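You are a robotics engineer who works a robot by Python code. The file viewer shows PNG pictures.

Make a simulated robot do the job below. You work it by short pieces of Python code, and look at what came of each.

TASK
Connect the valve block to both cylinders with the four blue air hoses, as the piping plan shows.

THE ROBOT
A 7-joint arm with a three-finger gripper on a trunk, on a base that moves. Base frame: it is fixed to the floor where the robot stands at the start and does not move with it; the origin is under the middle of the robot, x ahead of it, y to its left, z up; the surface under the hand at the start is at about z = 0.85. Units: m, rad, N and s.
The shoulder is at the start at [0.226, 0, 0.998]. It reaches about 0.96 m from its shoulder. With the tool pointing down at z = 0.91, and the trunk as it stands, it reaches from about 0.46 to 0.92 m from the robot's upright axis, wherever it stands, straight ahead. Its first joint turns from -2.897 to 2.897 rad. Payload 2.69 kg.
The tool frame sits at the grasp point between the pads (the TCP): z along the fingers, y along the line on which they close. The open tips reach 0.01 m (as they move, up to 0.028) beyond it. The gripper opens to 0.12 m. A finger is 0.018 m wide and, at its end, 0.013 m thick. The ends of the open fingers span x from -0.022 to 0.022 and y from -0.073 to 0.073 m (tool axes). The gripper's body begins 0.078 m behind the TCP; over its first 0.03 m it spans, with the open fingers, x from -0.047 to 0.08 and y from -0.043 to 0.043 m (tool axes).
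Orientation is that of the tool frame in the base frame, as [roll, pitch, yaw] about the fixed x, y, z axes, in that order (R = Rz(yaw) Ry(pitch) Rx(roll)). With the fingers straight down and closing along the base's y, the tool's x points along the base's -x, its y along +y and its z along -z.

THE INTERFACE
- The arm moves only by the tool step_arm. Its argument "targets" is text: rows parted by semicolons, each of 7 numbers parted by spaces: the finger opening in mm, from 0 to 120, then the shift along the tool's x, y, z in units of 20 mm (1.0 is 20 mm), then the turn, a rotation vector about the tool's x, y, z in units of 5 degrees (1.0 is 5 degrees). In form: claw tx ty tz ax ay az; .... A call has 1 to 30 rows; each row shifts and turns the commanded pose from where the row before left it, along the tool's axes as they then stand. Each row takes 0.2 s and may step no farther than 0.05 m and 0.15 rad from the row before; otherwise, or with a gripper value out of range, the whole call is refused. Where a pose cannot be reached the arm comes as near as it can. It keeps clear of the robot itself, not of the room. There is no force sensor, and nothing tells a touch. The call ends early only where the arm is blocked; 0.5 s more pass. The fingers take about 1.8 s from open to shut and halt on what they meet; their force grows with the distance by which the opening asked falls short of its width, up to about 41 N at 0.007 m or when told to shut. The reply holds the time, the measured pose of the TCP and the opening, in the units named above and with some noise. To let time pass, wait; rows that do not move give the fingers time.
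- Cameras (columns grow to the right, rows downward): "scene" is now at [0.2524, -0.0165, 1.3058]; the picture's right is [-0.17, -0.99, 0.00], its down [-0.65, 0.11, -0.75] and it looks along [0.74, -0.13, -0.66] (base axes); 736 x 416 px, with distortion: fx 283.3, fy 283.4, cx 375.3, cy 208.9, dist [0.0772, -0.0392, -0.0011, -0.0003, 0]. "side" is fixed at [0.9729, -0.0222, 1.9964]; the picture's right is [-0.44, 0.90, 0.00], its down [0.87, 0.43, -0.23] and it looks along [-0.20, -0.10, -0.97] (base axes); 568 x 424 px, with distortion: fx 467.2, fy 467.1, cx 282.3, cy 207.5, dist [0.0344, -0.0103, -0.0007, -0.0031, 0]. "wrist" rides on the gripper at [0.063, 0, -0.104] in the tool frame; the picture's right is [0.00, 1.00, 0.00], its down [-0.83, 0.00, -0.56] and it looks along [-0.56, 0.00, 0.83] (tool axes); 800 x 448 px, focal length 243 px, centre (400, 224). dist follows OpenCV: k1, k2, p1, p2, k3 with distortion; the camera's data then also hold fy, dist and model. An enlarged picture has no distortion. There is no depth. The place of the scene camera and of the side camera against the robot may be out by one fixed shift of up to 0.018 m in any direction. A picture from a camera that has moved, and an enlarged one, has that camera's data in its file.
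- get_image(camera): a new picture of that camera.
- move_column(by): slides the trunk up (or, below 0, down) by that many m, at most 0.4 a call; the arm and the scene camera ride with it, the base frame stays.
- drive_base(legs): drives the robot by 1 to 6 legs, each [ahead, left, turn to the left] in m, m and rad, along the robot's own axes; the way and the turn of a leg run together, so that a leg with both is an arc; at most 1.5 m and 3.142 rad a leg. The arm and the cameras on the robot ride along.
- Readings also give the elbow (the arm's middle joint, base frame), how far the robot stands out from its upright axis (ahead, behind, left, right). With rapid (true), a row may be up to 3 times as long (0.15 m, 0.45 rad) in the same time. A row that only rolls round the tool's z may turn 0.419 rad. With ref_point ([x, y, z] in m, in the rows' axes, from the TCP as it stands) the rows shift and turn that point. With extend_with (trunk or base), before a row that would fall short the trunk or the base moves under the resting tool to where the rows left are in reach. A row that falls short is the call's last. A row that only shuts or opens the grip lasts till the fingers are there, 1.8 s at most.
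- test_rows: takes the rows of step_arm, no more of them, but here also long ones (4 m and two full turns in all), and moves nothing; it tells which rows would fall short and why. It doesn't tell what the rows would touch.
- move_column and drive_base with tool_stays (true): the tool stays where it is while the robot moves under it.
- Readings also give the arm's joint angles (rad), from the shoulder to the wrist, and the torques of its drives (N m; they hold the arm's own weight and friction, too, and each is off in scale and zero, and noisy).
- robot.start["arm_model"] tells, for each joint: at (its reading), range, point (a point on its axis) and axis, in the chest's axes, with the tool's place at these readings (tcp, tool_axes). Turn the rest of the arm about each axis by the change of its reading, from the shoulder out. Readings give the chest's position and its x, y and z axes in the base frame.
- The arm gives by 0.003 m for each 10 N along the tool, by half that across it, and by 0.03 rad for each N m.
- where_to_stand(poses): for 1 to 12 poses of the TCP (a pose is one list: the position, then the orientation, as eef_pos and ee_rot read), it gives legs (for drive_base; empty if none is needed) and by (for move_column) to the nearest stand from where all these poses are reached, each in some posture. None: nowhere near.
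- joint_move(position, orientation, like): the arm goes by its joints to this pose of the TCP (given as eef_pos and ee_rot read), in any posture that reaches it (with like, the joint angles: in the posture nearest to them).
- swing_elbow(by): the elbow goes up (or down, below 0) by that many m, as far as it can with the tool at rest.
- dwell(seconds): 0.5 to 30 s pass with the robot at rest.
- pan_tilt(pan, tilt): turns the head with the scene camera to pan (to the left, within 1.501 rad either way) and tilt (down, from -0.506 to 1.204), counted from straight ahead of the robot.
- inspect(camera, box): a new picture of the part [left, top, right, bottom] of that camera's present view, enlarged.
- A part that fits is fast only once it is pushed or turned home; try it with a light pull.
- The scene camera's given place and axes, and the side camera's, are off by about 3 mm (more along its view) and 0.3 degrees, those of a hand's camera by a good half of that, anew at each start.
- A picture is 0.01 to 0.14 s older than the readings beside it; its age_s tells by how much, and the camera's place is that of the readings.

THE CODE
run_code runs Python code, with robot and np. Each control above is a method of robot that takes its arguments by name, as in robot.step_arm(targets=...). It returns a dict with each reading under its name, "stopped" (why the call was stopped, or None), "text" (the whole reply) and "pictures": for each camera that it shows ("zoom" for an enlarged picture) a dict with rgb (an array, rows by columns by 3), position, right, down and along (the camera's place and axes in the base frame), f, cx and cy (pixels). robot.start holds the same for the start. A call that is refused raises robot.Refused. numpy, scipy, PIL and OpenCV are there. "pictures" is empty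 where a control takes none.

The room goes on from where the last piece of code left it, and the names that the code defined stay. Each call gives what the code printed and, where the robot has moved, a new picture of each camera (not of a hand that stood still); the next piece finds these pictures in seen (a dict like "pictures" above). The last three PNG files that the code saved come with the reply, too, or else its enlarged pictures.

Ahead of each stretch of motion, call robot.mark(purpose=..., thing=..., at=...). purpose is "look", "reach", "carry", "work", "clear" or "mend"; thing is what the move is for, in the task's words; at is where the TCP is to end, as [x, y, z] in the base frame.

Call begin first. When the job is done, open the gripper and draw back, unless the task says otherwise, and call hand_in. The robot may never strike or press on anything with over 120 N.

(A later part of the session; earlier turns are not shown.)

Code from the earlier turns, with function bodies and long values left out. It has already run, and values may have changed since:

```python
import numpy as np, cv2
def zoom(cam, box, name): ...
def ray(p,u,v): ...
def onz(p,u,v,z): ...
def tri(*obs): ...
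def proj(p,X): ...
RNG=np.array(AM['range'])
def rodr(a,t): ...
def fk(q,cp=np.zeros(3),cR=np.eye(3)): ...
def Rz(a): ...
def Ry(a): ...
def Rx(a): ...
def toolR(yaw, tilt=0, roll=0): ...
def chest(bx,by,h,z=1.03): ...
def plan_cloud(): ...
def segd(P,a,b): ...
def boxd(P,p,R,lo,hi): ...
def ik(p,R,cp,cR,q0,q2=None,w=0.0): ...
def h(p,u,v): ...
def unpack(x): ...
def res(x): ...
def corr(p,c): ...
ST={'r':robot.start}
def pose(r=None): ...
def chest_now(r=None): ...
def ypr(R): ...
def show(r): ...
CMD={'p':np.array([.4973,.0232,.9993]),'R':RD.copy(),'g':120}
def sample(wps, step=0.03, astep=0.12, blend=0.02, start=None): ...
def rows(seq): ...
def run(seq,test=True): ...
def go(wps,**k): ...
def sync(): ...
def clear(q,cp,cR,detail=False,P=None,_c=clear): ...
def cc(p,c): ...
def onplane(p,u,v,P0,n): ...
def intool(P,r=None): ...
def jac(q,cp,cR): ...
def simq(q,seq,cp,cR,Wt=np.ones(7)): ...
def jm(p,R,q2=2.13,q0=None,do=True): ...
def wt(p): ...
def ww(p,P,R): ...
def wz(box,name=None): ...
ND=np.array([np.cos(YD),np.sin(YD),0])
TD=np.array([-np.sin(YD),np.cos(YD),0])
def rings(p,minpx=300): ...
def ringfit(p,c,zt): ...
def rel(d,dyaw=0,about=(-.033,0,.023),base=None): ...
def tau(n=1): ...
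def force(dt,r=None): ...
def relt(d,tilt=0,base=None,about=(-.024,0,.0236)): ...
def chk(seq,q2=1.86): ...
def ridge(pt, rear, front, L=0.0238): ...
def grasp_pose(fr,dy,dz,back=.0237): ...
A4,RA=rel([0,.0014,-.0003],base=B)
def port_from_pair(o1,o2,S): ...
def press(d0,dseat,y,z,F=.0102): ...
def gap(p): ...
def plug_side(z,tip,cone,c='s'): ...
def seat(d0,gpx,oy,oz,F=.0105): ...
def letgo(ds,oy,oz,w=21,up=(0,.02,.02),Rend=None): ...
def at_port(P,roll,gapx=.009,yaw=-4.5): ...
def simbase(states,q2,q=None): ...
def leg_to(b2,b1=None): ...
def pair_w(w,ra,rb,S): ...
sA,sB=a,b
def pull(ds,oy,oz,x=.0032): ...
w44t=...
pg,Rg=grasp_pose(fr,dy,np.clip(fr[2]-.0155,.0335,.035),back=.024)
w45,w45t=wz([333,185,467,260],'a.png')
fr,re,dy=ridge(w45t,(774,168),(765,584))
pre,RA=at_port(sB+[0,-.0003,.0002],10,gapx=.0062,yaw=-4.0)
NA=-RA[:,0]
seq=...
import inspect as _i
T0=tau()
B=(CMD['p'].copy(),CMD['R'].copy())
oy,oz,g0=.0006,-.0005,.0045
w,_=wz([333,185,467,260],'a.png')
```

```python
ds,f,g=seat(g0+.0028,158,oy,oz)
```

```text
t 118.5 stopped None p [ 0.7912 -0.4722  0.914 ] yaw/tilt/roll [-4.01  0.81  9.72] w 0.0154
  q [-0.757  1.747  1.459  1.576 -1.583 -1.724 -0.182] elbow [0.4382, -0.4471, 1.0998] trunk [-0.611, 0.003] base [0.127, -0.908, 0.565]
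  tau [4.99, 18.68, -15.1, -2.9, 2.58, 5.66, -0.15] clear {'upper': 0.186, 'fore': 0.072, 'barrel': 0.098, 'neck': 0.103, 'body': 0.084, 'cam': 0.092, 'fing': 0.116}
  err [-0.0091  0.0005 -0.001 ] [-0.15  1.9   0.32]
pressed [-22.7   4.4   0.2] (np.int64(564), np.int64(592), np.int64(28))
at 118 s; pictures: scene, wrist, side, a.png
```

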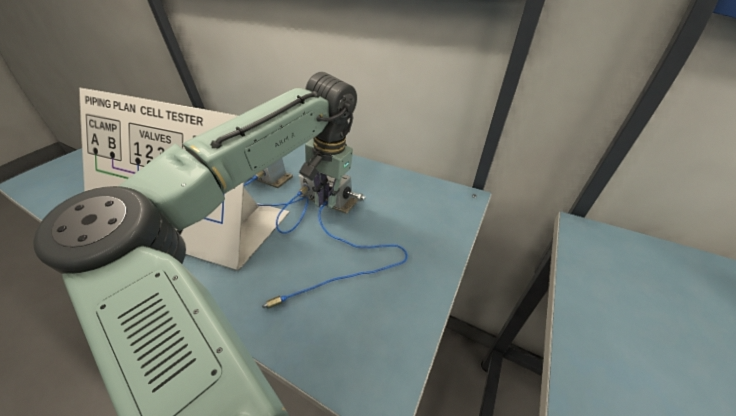

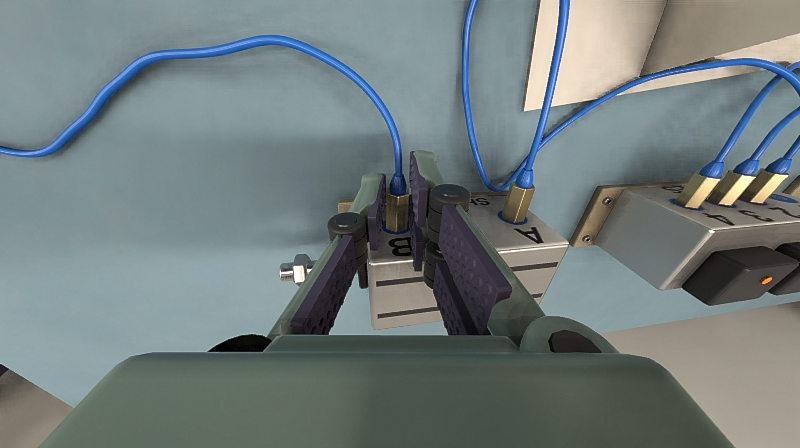

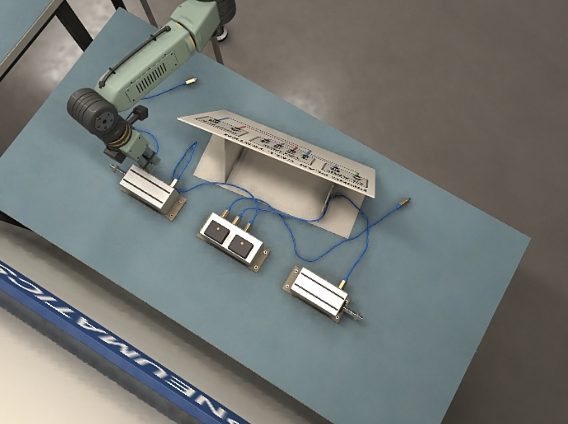

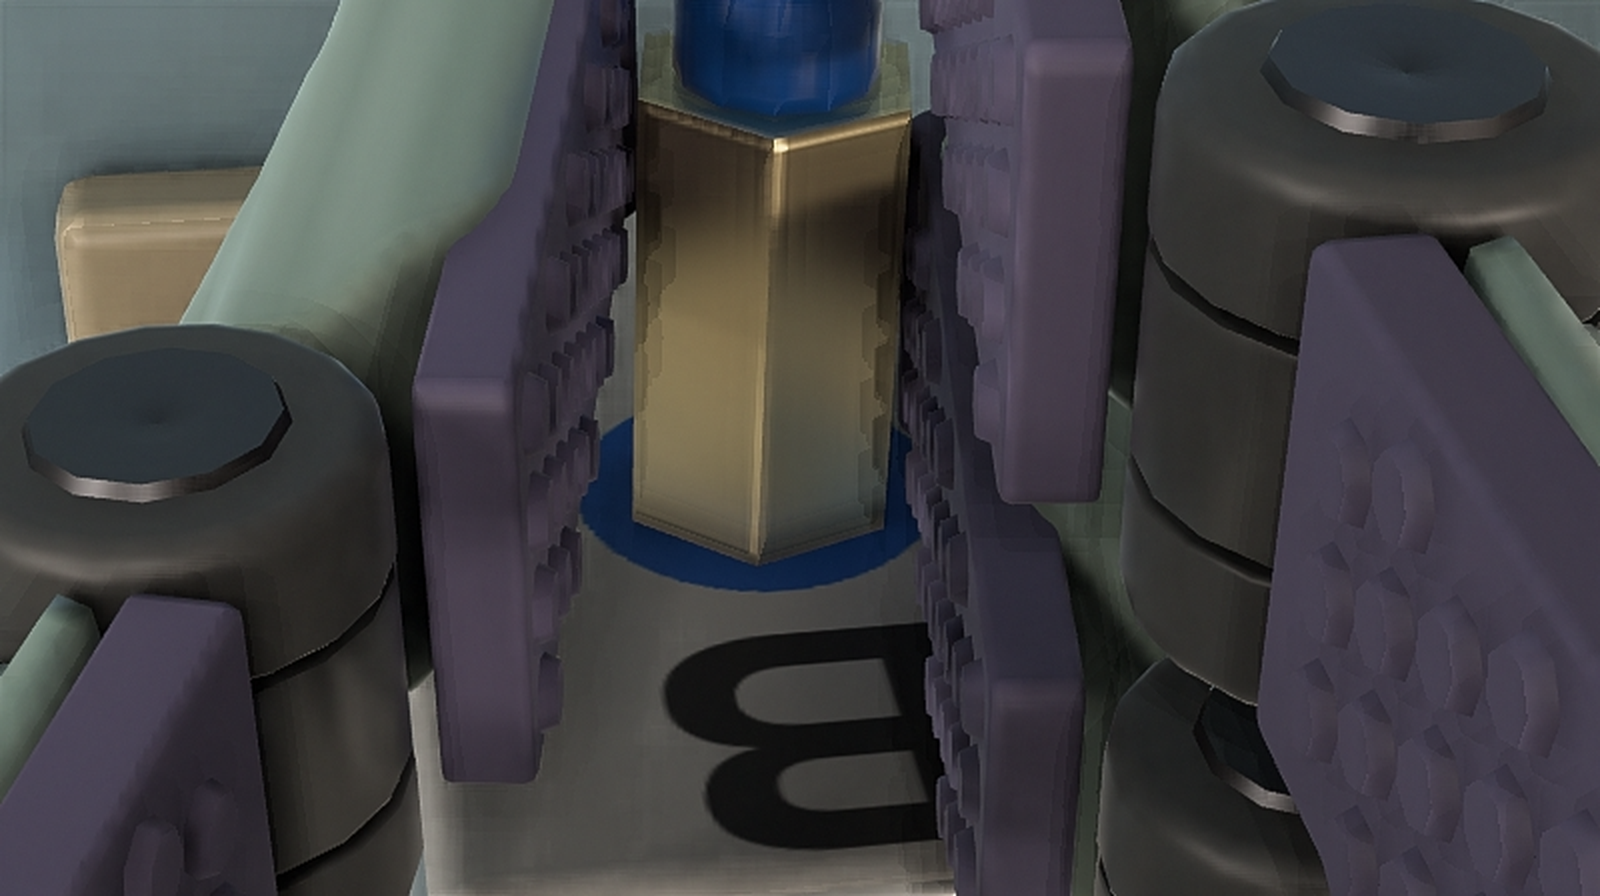

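```python
robot.mark(purpose="work",thing="light pull on the plug in SHUTTLE port B",at=[0.787,-0.473,0.914])
f,g=pull(ds,oy,oz)
z47=zoom('side',[160,60,230,112],'a.png')
```

```text
t 119.3 stopped None p [ 0.791  -0.4726  0.9137] yaw/tilt/roll [-3.83 -0.23  9.95] w 0.0154
  q [-0.778  1.749  1.461  1.606 -1.581 -1.703 -0.194] elbow [0.434, -0.4462, 1.1038] trunk [-0.611, 0.003] base [0.1276, -0.908, 0.565]
  tau [-2.67, 17.01, -10.82, 0.19, -0.42, -2.22, -0.01] clear {'upper': 0.189, 'fore': 0.073, 'barrel': 0.097, 'neck': 0.104, 'body': 0.085, 'cam': 0.093, 'fing': 0.117}
  err [ 0.0039  0.     -0.0016] [-0.08 -0.32  0.11]
pulled [ 9.5 -1.9 -3. ] (np.int64(564), np.int64(604), np.int64(40))
at 119 s; pictures: scene, wrist, side, b.png, a.png
```

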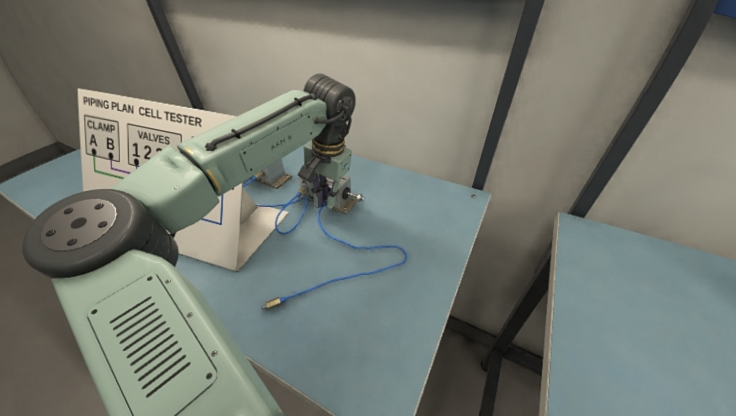

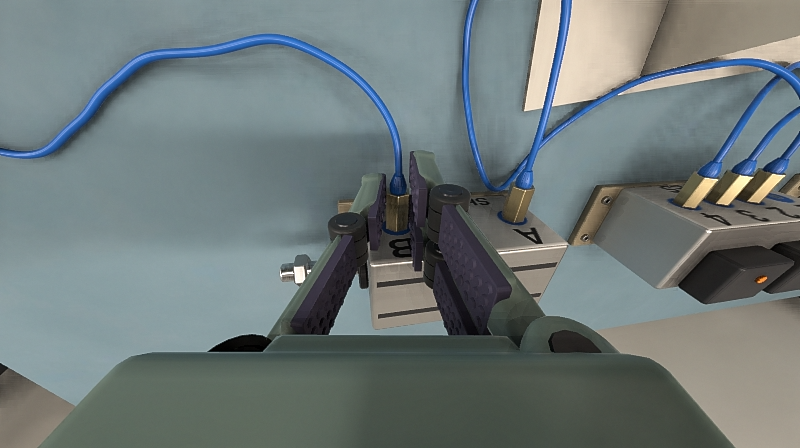

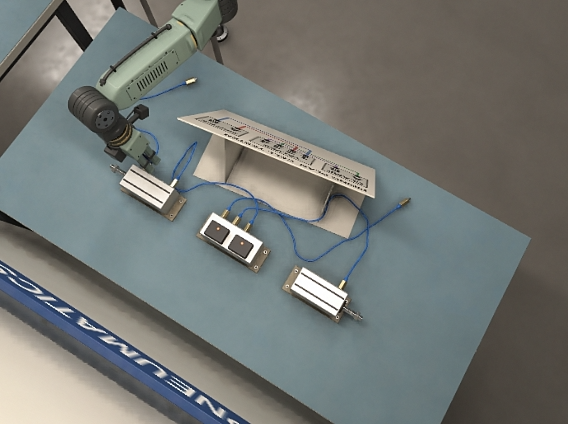

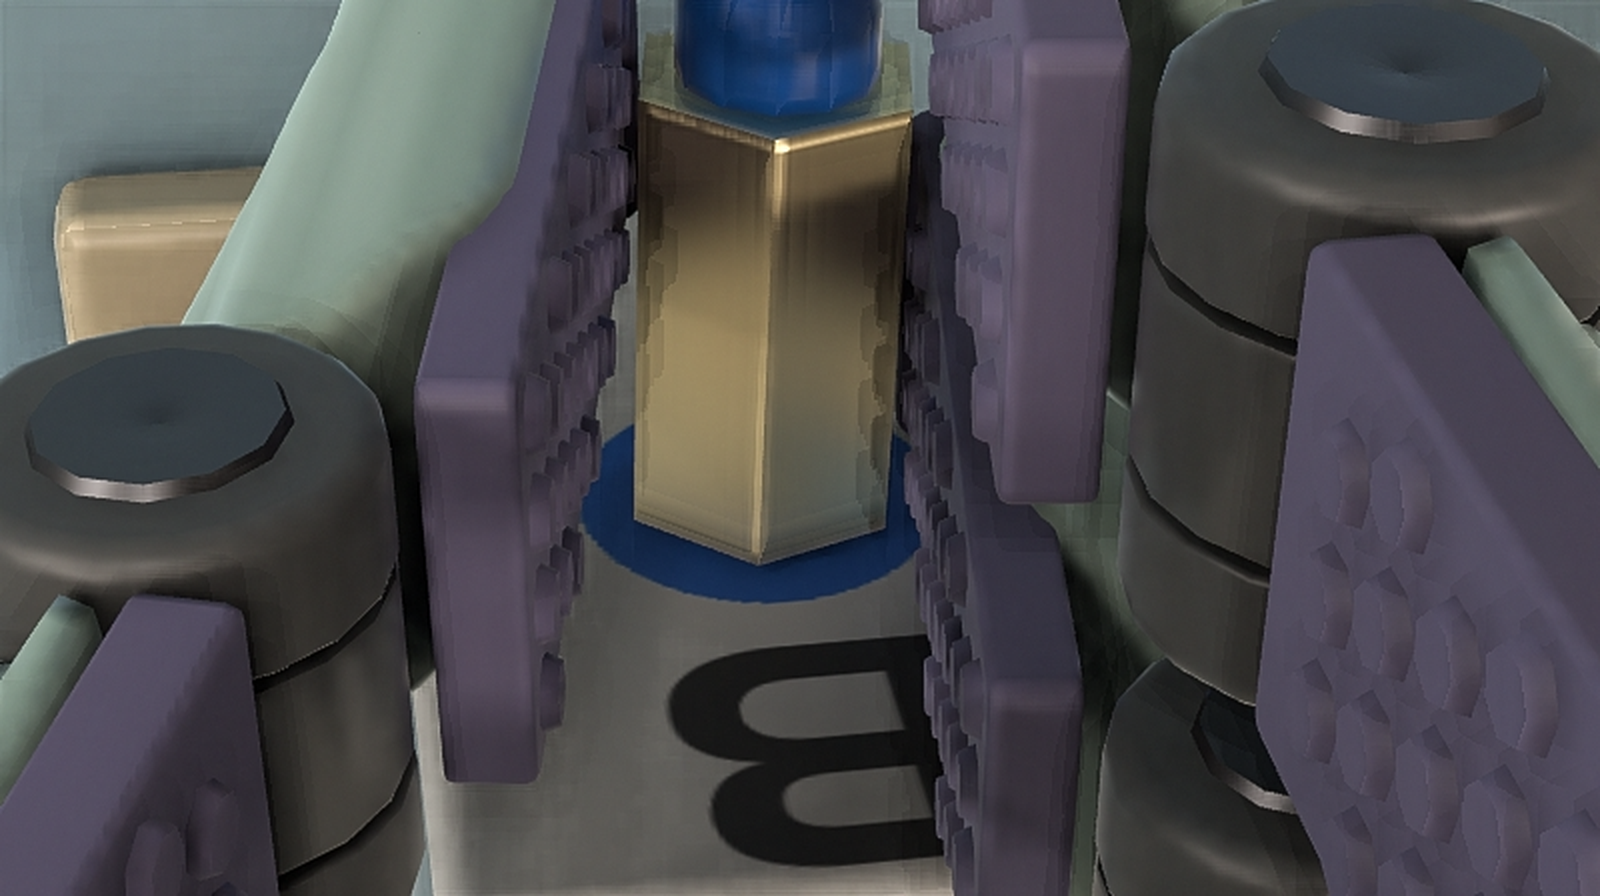

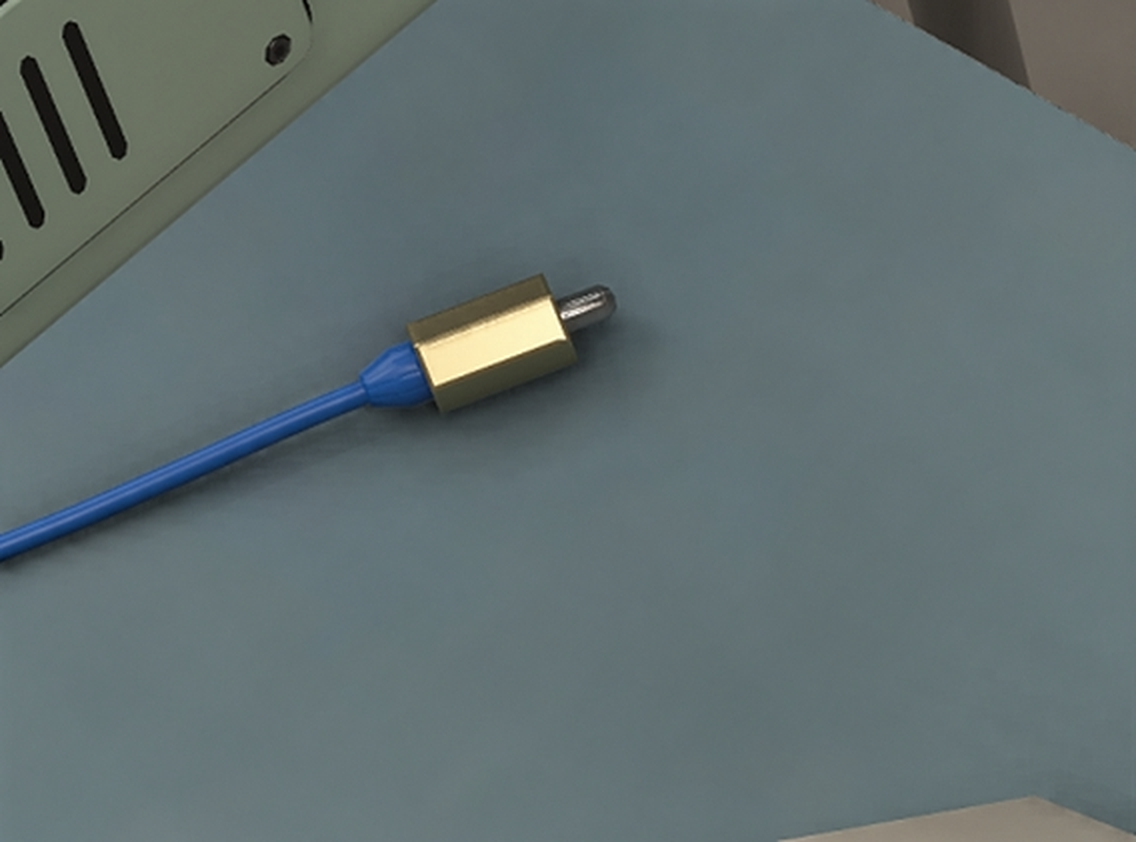

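```python
robot.mark(purpose="work",thing="press the plug home in SHUTTLE port B",at=[0.792,-0.473,0.914])
r=run([(*relt([-ds-.003,oy+.0003,oz],-.4,base=B),0),(*relt([-ds-.007,oy+.0006,oz],-.9,base=B),0),(*relt([-ds-.0095,oy+.0008,oz],-1.1,base=B),0)])
print(force(tau()-T0)); w,_=wz([333,185,467,260],'a.png'); print(gap(w))
T,yw=plug_side(z47,(616,298),(362,392))
```

```text
t 120.1 stopped None p [ 0.7912 -0.4729  0.9144] yaw/tilt/roll [-3.93  0.    9.95] w 0.0154
  q [-0.766  1.745  1.461  1.592 -1.578 -1.709 -0.188] elbow [0.4384, -0.4482, 1.1004] trunk [-0.611, 0.003] base [0.127, -0.9081, 0.566]
  tau [4.55, 17.63, -14.11, -2.65, 1.57, 3.87, 0.0] clear {'upper': 0.189, 'fore': 0.073, 'barrel': 0.097, 'neck': 0.104, 'body': 0.085, 'cam': 0.093, 'fing': 0.117}
  err [-0.0081 -0.0003 -0.0006] [0.02 1.08 0.26]
[-15.5   1.5   0.2]
(np.int64(564), np.int64(594), np.int64(30))
len 0.044039509680931135 tcp [ 0.5479 -0.5108  0.857 ] yaw 138.7227304549905
at 120 s; pictures: scene, wrist, side, a.png
```

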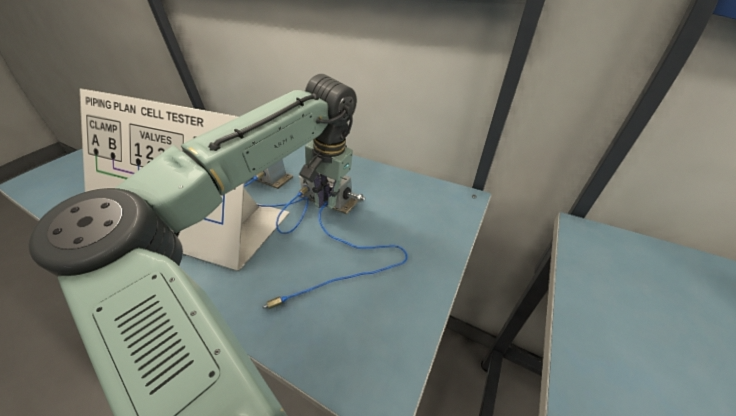

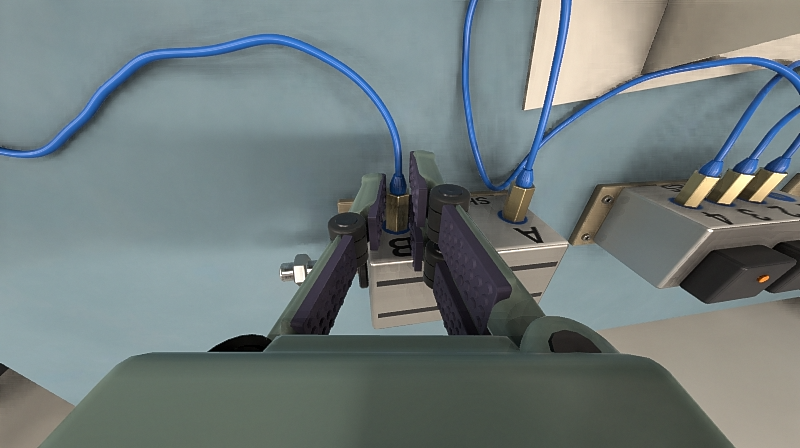

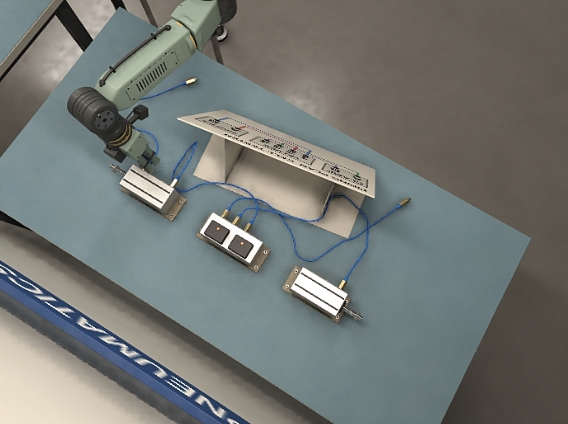

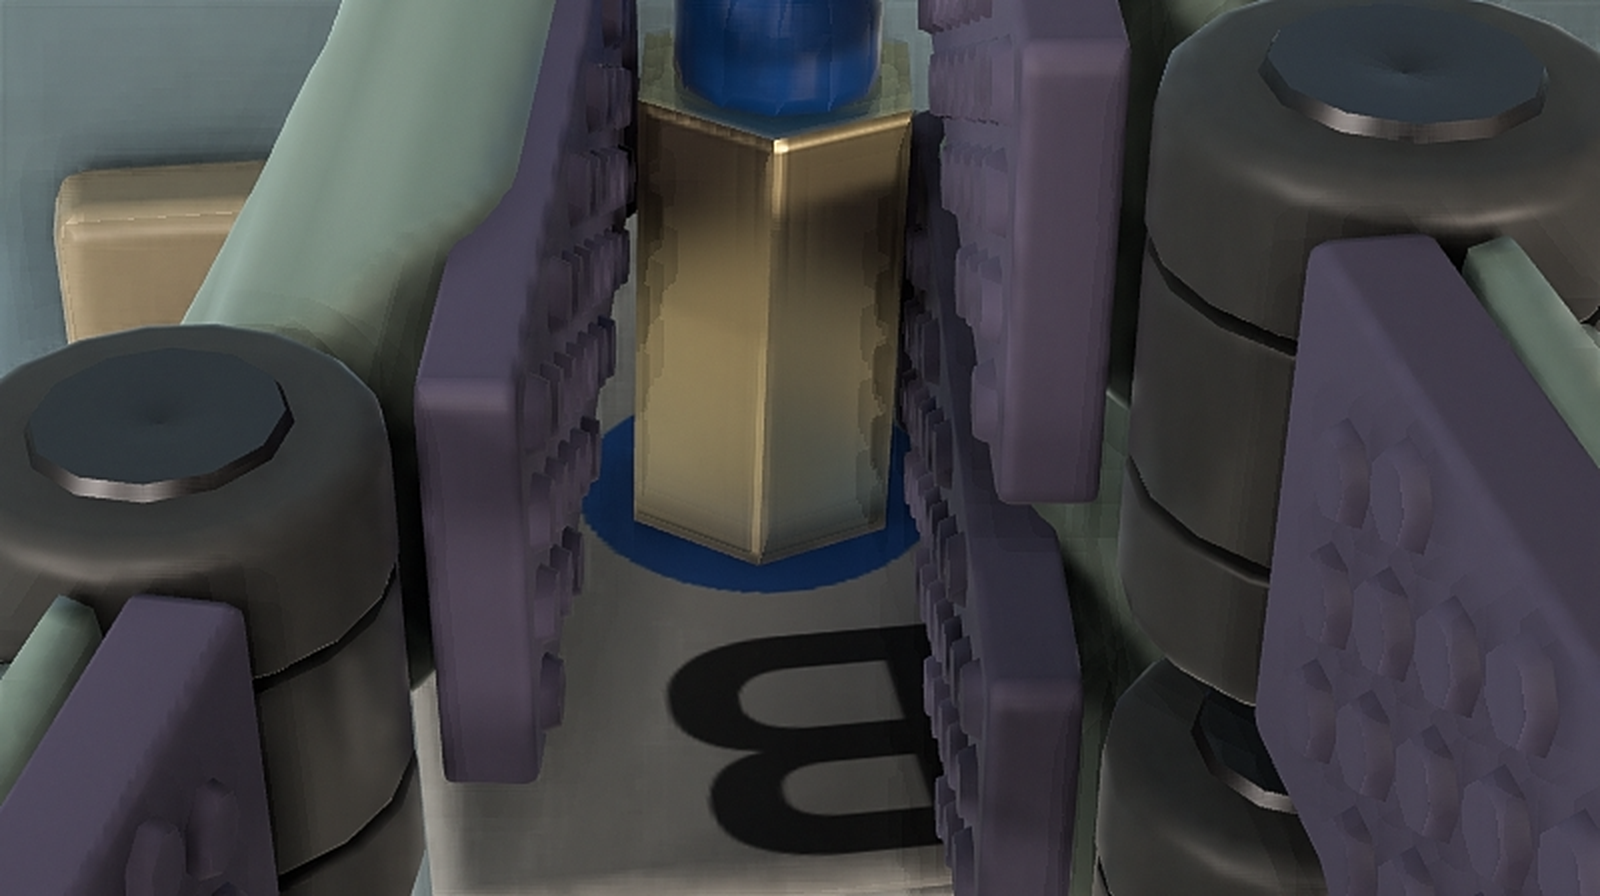

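```python
s1=letgo(ds+.001,oy,oz,w=28,up=(-.02,-.012,.022),Rend=toolR(np.radians(5),0,np.radians(6)))
H=np.array([T[0]+.003,T[1]+.0025,.913]); RH=toolR(yw)
s2=sample([((.69,-.515,.962),toolR(np.radians(55)),30),((.575,-.515,.95),toolR(np.radians(122)),30),(H,RH,30)],start=s1[-1],step=.035,astep=.14)
print(len(s1),len(s2)); chk(s1+s2); chk(s1+s2,q2=1.7); chk(s1+s2,q2=2.0)
print(robot.test_rows(targets=rows((s1+s2)[:30]))['text'])
```

```text
6 18
min clear {'upper': 0.212, 'fore': 0.077, 'barrel': 0.097, 'neck': 0.09, 'body': 0.067, 'cam': 0.091, 'fing': 0.073} end q [-1.48  1.86  1.37  2.23 -1.92 -1.55 -2.64] 0.0
min clear {'upper': 0.179, 'fore': 0.072, 'barrel': 0.097, 'neck': 0.09, 'body': 0.067, 'cam': 0.091, 'fing': 0.073} end q [-1.44  1.7   1.29  2.23 -1.84 -1.71 -2.69] 0.0
min clear {'upper': 0.238, 'fore': 0.084, 'barrel': 0.097, 'neck': 0.09, 'body': 0.067, 'cam': 0.091, 'fing': 0.073} end q [-1.5   2.    1.43  2.23 -2.   -1.42 -2.58] 0.0
every row is in reach
at 120 s; pictures: scene, wrist, side
```

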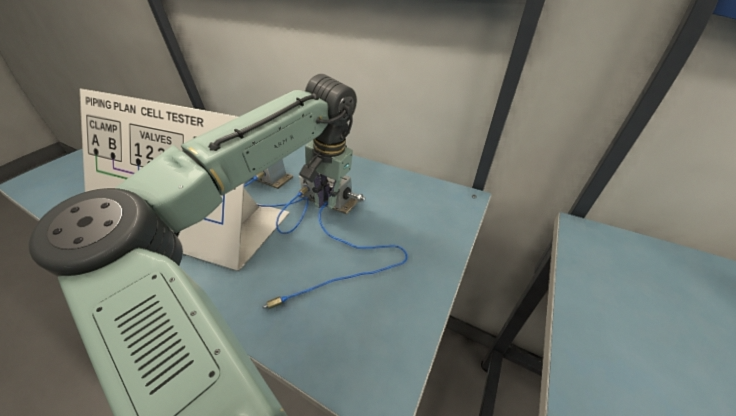

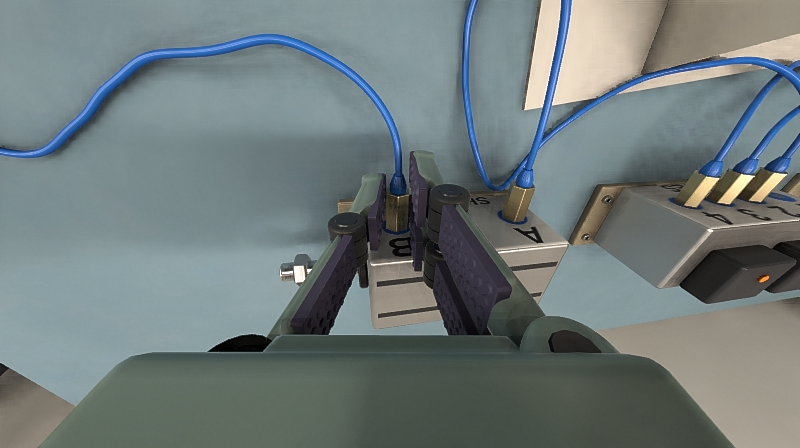

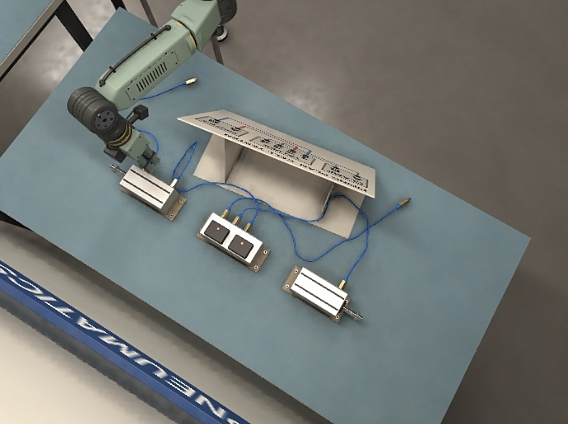

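```python
robot.mark(purpose="clear",thing="plug in SHUTTLE port B",at=[float(x) for x in s1[-1][0]])
r=run(s1)
robot.mark(purpose="reach",thing="free end of the SHUTTLE B hose",at=[float(H[0]),float(H[1]),0.879])
r=run(s2)
w,wt_=wz([310,120,490,220],'a.png')
```

```text
t 122.3 stopped None p [ 0.7669 -0.4886  0.9569] yaw/tilt/roll [5.1  0.29 6.22] w 0.0302
  q [-0.81   1.792  1.381  1.614 -1.703 -1.787 -0.349] elbow [0.4202, -0.4485, 1.1182] trunk [-0.611, 0.003] base [0.1273, -0.908, 0.565]
  tau [0.37, 17.19, -10.81, -1.64, 0.08, -0.1, 0.04] clear {'upper': 0.209, 'fore': 0.088, 'barrel': 0.106, 'neck': 0.093, 'body': 0.082, 'cam': 0.104, 'fing': 0.089}
  err [-0.0011 -0.001   0.0003] [0.2  0.3  0.13]
t 126.3 stopped None p [ 0.5494 -0.5098  0.9133] yaw/tilt/roll [139.26  -0.17   0.15] w 0.0302
  q [-1.496  1.909  1.382  2.243 -1.951 -1.504 -2.628] elbow [0.1892, -0.4708, 1.1597] trunk [-0.611, 0.003] base [0.1273, -0.908, 0.565]
  tau [-0.36, 11.05, -9.43, -2.63, 0.05, 0.2, -0.02] clear {'upper': 0.401, 'fore': 0.16, 'barrel': 0.15, 'neck': 0.124, 'body': 0.108, 'cam': 0.134, 'fing': 0.075}
  err [-0.0015 -0.0015  0.0003] [0.   0.23 0.54]
at 126 s; pictures: scene, wrist, side, a.png
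```

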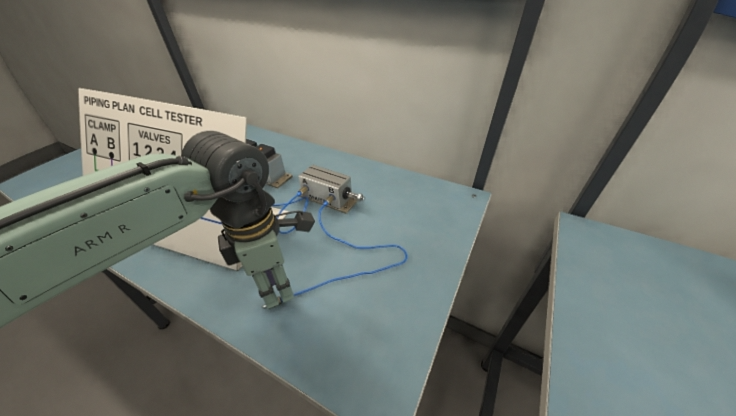

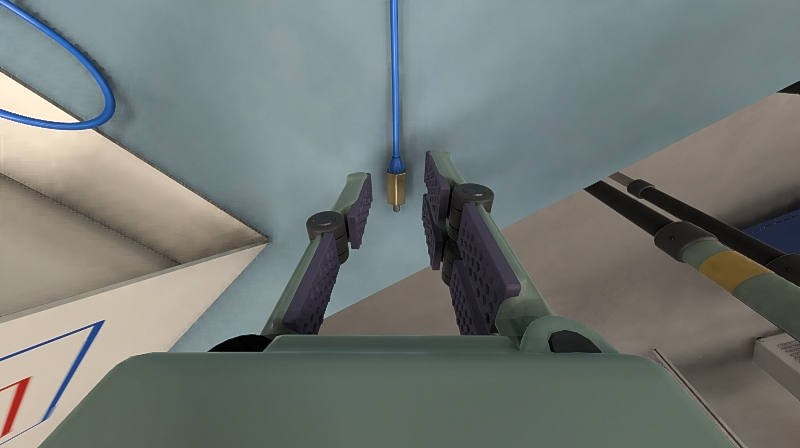

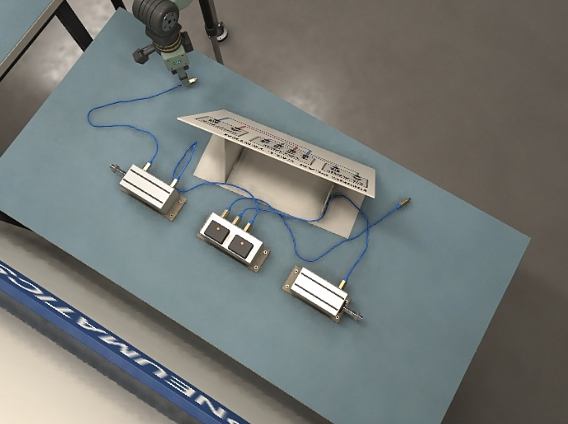

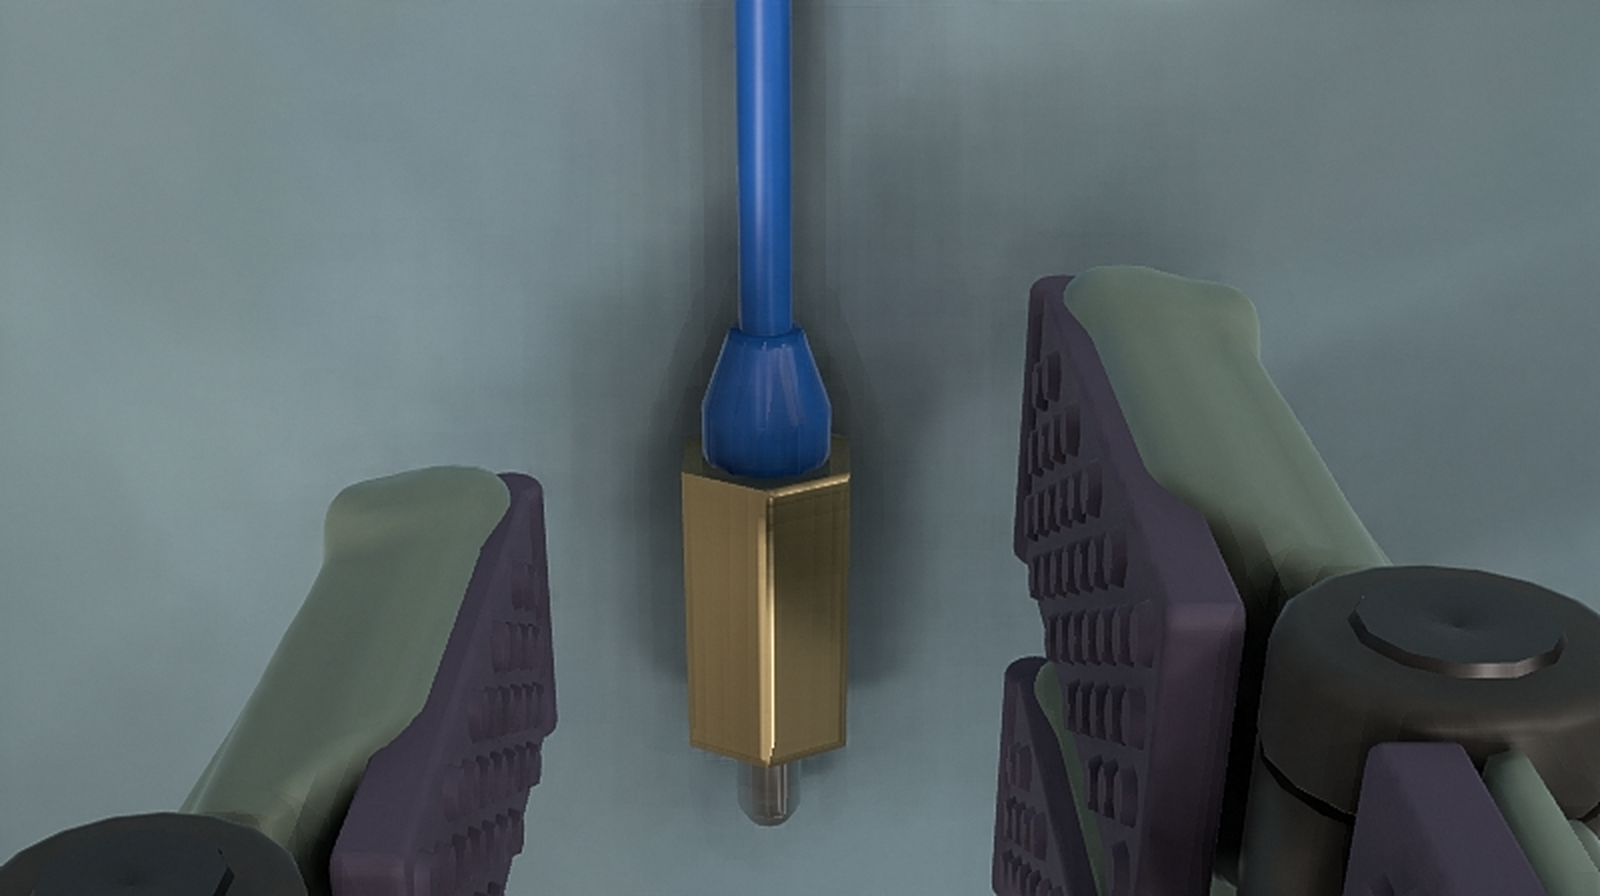

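```python
fr,re,dy=ridge(wt_,(768,490),(768,766)); print(fr,re,dy)
pg,Rg=grasp_pose(fr,dy,np.clip(fr[2]-.0155,.0335,.035)); print(pg,ypr(Rg),pg-CMD['p'])
```

```text
[-0.0245 -0.0012  0.0499] [-0.0007 -0.0011  0.0499] -0.28921589287613336
[ 0.551  -0.5069  0.8786] [138.4335   0.       0.    ] [ 0.0001  0.0013 -0.0344]
at 126 s; pictures: none, as the robot has not moved
```

```python
r=run(sample([(pg,Rg,28)],step=.02)+[(pg,Rg,0)])
w,wt_=wz([333,185,467,260],'a.png')
```

```text
t 128.1 stopped None p [ 0.5487 -0.5072  0.8779] yaw/tilt/roll [138.8   -0.11   0.03] w 0.0148
  q [-1.485  1.868  1.464  2.267 -1.868 -1.463 -2.637] elbow [0.1904, -0.465, 1.1457] trunk [-0.611, 0.003] base [0.1273, -0.908, 0.565]
  tau [-0.1, 11.52, -9.79, -2.32, -0.01, 0.1, -0.02] clear {'upper': 0.394, 'fore': 0.145, 'barrel': 0.134, 'neck': 0.111, 'body': 0.093, 'cam': 0.123, 'fing': 0.07}
  err [-0.0023 -0.0003 -0.0007] [0.05 0.11 0.37]
at 128 s; pictures: scene, wrist, side, a.png
```

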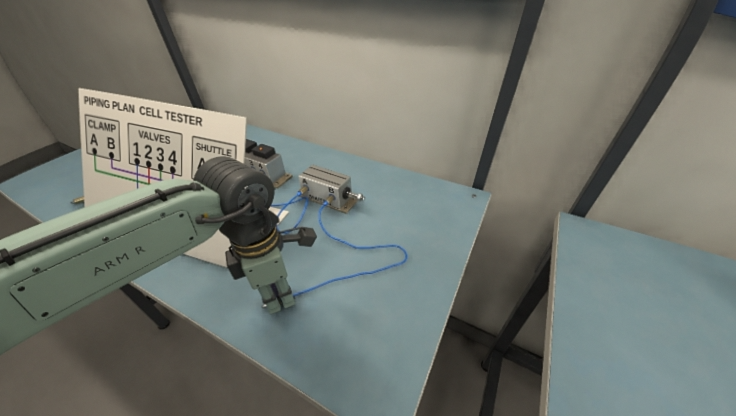

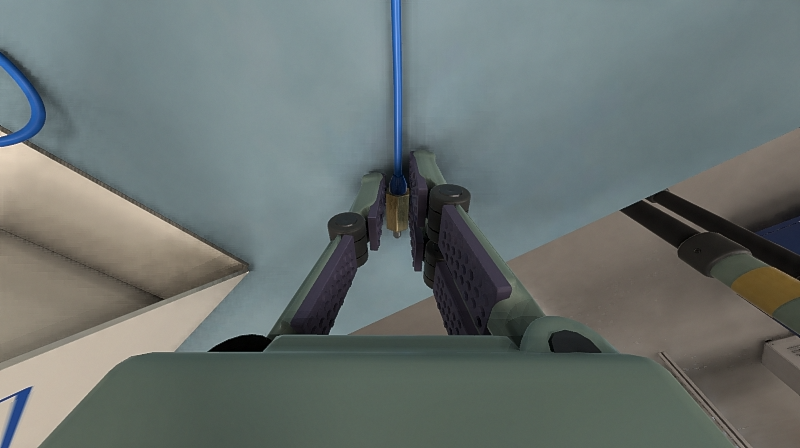

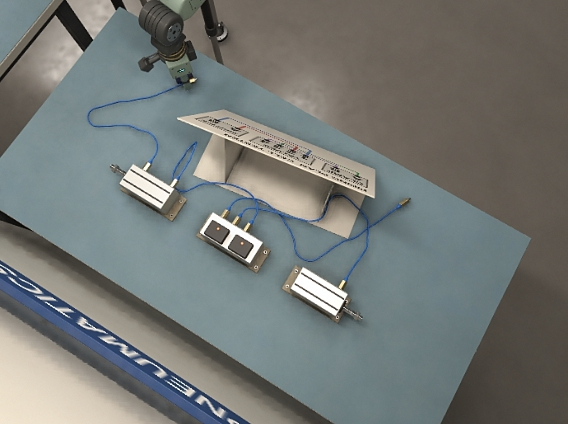

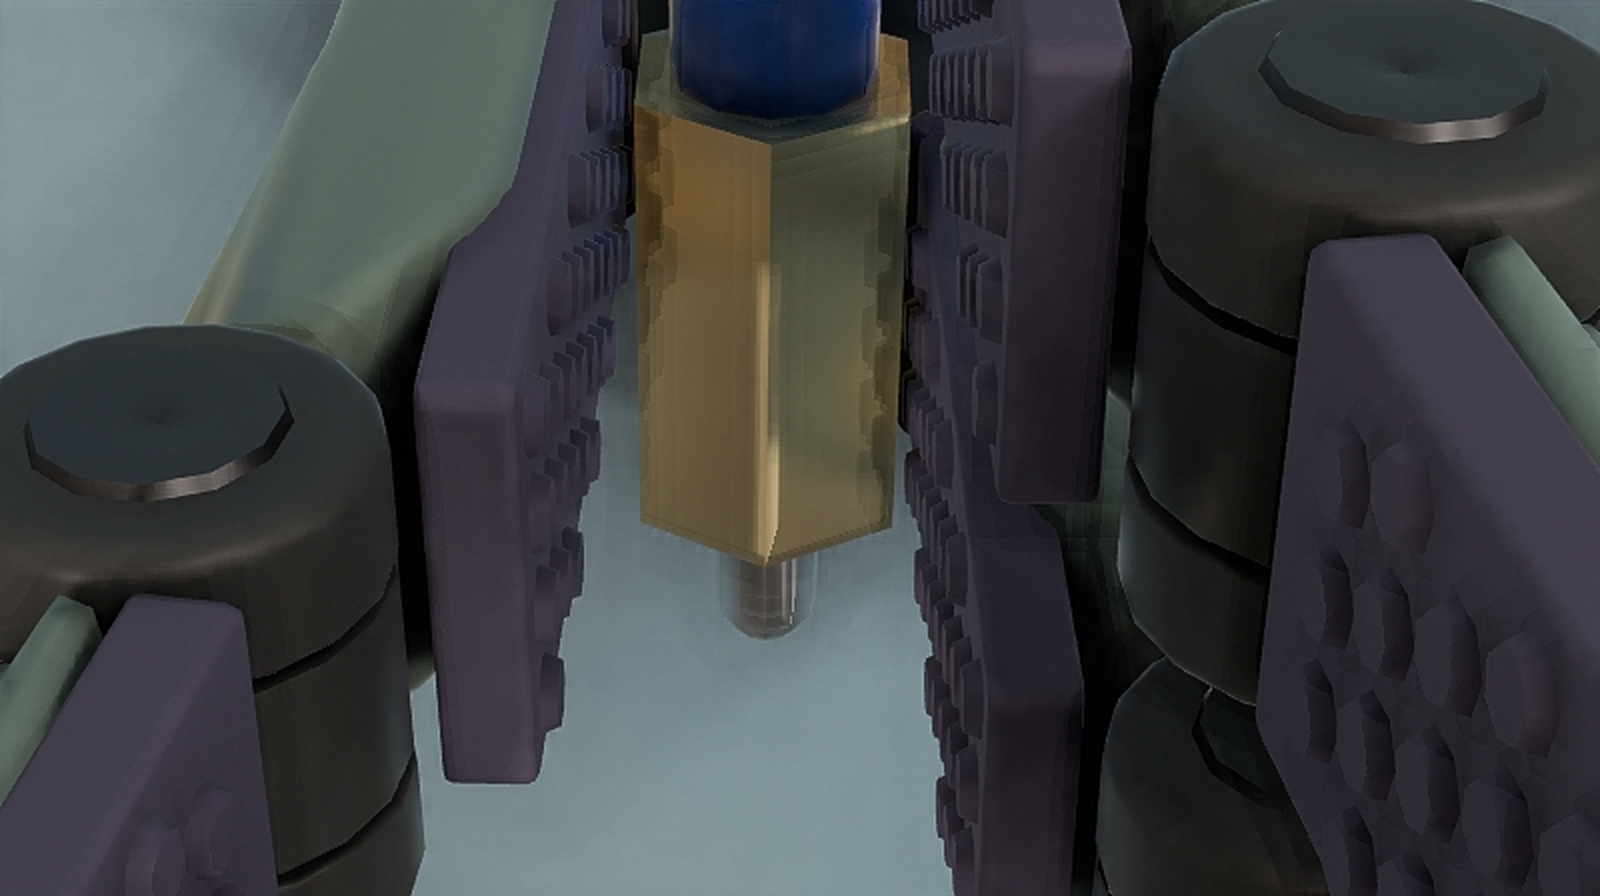

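```python
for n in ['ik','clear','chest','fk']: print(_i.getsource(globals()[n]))
z48=zoom('side',[370,178,440,230],'a.png')
z49=zoom('side',[240,150,420,330],'b.png')
print(A4,TD,ND)
print(ST['r']['text'])
```

```text
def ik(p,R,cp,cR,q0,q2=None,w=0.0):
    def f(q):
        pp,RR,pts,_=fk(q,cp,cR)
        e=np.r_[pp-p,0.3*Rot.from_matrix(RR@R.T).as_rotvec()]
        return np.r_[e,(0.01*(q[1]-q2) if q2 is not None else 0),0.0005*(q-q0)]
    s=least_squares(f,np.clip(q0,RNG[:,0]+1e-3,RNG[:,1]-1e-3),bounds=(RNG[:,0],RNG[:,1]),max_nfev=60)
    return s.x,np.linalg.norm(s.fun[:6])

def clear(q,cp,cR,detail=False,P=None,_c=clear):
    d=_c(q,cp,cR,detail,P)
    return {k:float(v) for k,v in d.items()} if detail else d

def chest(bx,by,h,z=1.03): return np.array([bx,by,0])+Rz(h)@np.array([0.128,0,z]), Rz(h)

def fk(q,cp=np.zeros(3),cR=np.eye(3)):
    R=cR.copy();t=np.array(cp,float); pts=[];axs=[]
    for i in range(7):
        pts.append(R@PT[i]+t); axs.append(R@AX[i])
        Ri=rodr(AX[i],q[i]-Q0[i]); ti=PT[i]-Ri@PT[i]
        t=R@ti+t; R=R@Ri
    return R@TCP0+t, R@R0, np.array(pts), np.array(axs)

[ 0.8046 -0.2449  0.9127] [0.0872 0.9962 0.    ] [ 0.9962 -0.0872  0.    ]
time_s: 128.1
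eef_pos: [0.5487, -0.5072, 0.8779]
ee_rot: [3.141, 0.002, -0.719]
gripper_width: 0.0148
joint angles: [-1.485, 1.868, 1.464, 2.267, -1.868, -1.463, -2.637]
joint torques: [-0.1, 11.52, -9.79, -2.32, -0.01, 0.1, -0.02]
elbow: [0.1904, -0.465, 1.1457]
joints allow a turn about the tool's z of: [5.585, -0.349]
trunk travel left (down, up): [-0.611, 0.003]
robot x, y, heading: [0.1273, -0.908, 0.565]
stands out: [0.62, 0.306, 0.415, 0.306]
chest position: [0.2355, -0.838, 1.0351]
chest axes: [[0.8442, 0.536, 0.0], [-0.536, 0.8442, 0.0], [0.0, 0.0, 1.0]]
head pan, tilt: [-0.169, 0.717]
at 128 s; pictures: a.png, b.png
```

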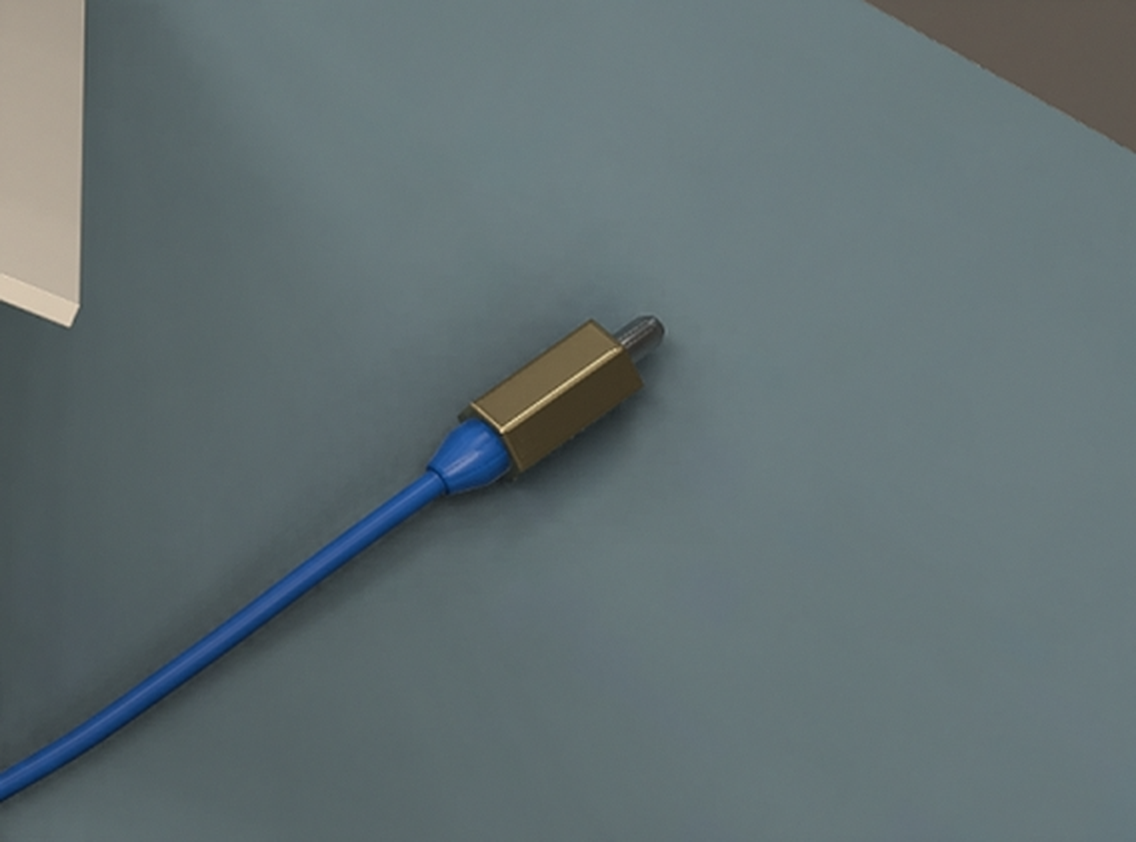

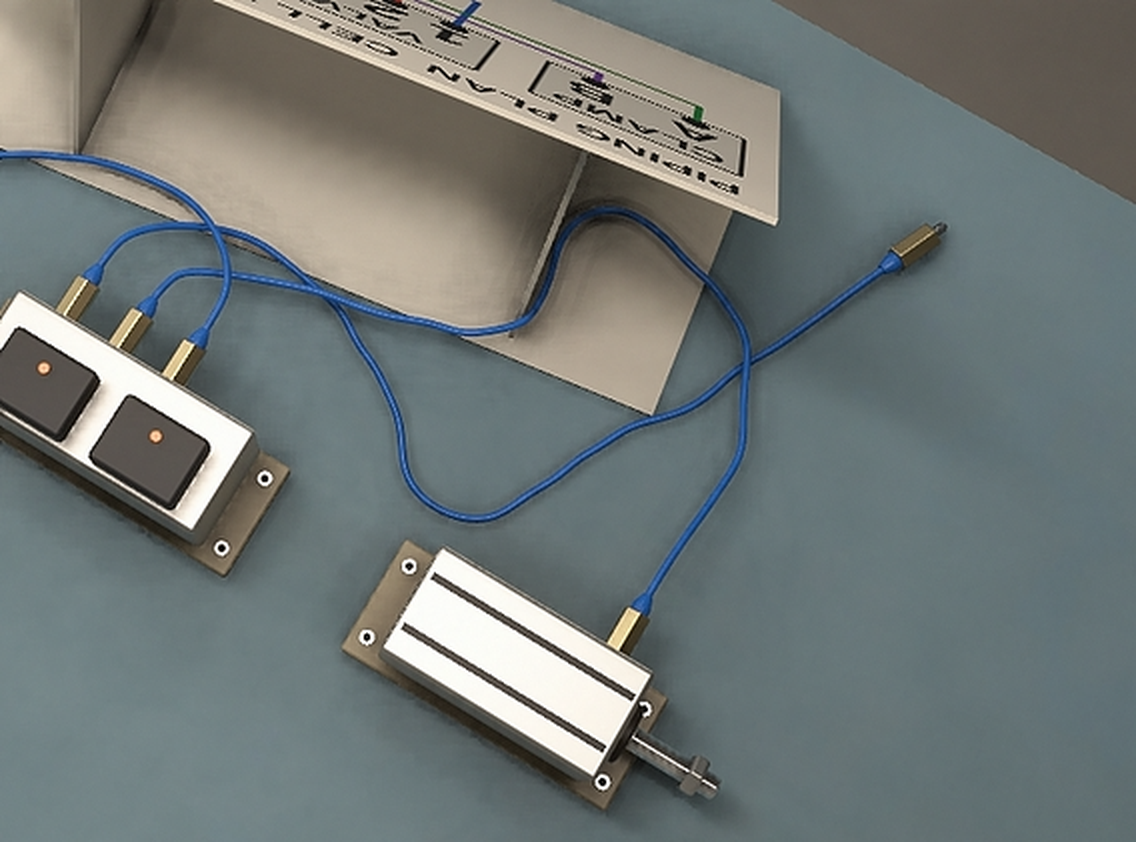

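```python
T2,yw2=plug_side(z48,(662,323),(438,482))
print(RNG)
V1=A4+TD*.0975-ND*.008
pB,RB=at_port(np.array([0.8545,-0.0035,0.888]),0,.005,-4.5); print(V1,pB)
qL=np.array([-1.2,1.86,1.4,1.8,-1.7,-1.6,-.3])
def evalstand(b,poses,q2s=(1.7,2.0)):
    cp,cR=chest(*b,z=1.035); out=[]
    for p,R,qg in poses:
        m=9; mm=9; ee=0
        for q2 in q2s:
            q,e=ik(np.array(p),R,cp,cR,qg,q2=q2); d=clear(q,cp,cR,True); m=min(m,min(d.values())); ee=max(ee,e)
            mm=min(mm,np.min(np.minimum(q-RNG[:,0],RNG[:,1]-q)))
        wr=fk(q,cp,cR)[2]
        out.append((round(m,3),round(float(mm),2),round(float(ee),3),round(float(q[0]),2),round(float(q[6]),2),round(float(np.linalg.norm(wr[5]-wr[1])),2)))
    return out
qh=qL.copy(); qh[6]=-2.8
poses=[(V1,toolR(np.radians(-4.3)),qL),(np.r_[T2[:2],.879],toolR(yw2),qh),(pB,RB,qL)]
for b in [(0.227,0.216,0),(0.15,0.216,0),(0.10,0.216,0),(0.10,0.3,0),(0.1,0.1,0),(0.08,0.2,-.2),(0.1,0.35,-.3),(0.15,0.4,-.4),(0.1,0.4,-.5),(0.1,0.1,.2),(0.1,0.0,.3)]:
    print(b,evalstand(b,poses))
```

```text
len 0.04386115448002274 tcp [0.6031 0.1265 0.857 ] yaw 151.29223298144154
[[-2.8623  2.8623]
 [-1.1519  2.1642]
 [-2.5656  2.5656]
 [ 0.0349  2.5656]
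 [-2.8623  2.8623]
 [-2.0071  2.0071]
 [-3.002   3.002 ]]
[ 0.8051 -0.1471  0.9127] [ 0.8156 -0.0004  0.9113]
(0.227, 0.216, 0) [(0.039, 0.17, 0.0, -0.1, -1.53, 0.52), (0.145, 0.0, 0.174, -1.82, -3.0, 0.27), (0.048, 0.16, 0.0, -0.54, -1.41, 0.44)]
(0.15, 0.216, 0) [(0.02, 0.17, 0.0, -0.06, -1.32, 0.57), (0.129, 0.0, 0.16, -1.75, -3.0, 0.27), (0.048, 0.17, 0.0, -0.48, -1.21, 0.5)]
(0.1, 0.216, 0) [(-0.011, 0.17, 0.0, -0.0, -1.17, 0.61), (0.121, 0.0, 0.159, -1.5, -3.0, 0.32), (0.043, 0.17, 0.0, -0.41, -1.08, 0.54)]
(0.1, 0.3, 0) [(-0.023, 0.17, 0.0, 0.29, -1.1, 0.66), (0.129, 0.0, 0.196, -1.04, -3.0, 0.38), (0.047, 0.17, 0.0, -0.18, -1.13, 0.58)]
(0.1, 0.1, 0) [(-0.017, 0.17, 0.0, -0.34, -1.14, 0.55), (0.092, 0.0, 0.096, -1.77, -3.0, 0.31), (0.03, 0.17, 0.0, -0.71, -0.94, 0.51)]
(0.08, 0.2, -0.2) [(-0.027, 0.17, 0.0, -0.35, -1.09, 0.6), (0.106, 0.0, 0.126, -1.74, -3.0, 0.34), (0.031, 0.17, 0.0, -0.73, -0.96, 0.55)]
(0.1, 0.35, -0.3) [(-0.027, 0.17, 0.0, -0.06, -1.09, 0.66), (0.127, 0.0, 0.188, -1.39, -3.0, 0.38), (0.044, 0.17, 0.0, -0.51, -1.1, 0.58)]
(0.15, 0.4, -0.4) [(-0.003, 0.17, 0.0, -0.12, -1.2, 0.65), (0.134, 0.0, 0.208, -1.53, -3.0, 0.34), (0.048, 0.17, 0.0, -0.58, -1.23, 0.56)]
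(0.1, 0.4, -0.5) [(-0.042, 0.17, 0.0, -0.18, -1.0, 0.68), (0.125, 0.0, 0.186, -1.47, -3.0, 0.41), (0.04, 0.17, 0.0, -0.66, -1.05, 0.6)]
(0.1, 0.1, 0.2) [(-0.015, 0.17, 0.0, -0.01, -1.15, 0.57), (0.104, 0.0, 0.122, -1.48, -3.0, 0.32), (0.035, 0.17, 0.0, -0.39, -0.99, 0.53)]
(0.1, 0.0, 0.3) [(-0.028, 0.17, 0.0, -0.12, -1.09, 0.54), (0.081, 0.0, 0.079, -1.46, -3.0, 0.33), (0.022, 0.17, 0.0, -0.47, -0.86, 0.51)]
at 128 s; pictures: none, as the robot has not moved
```

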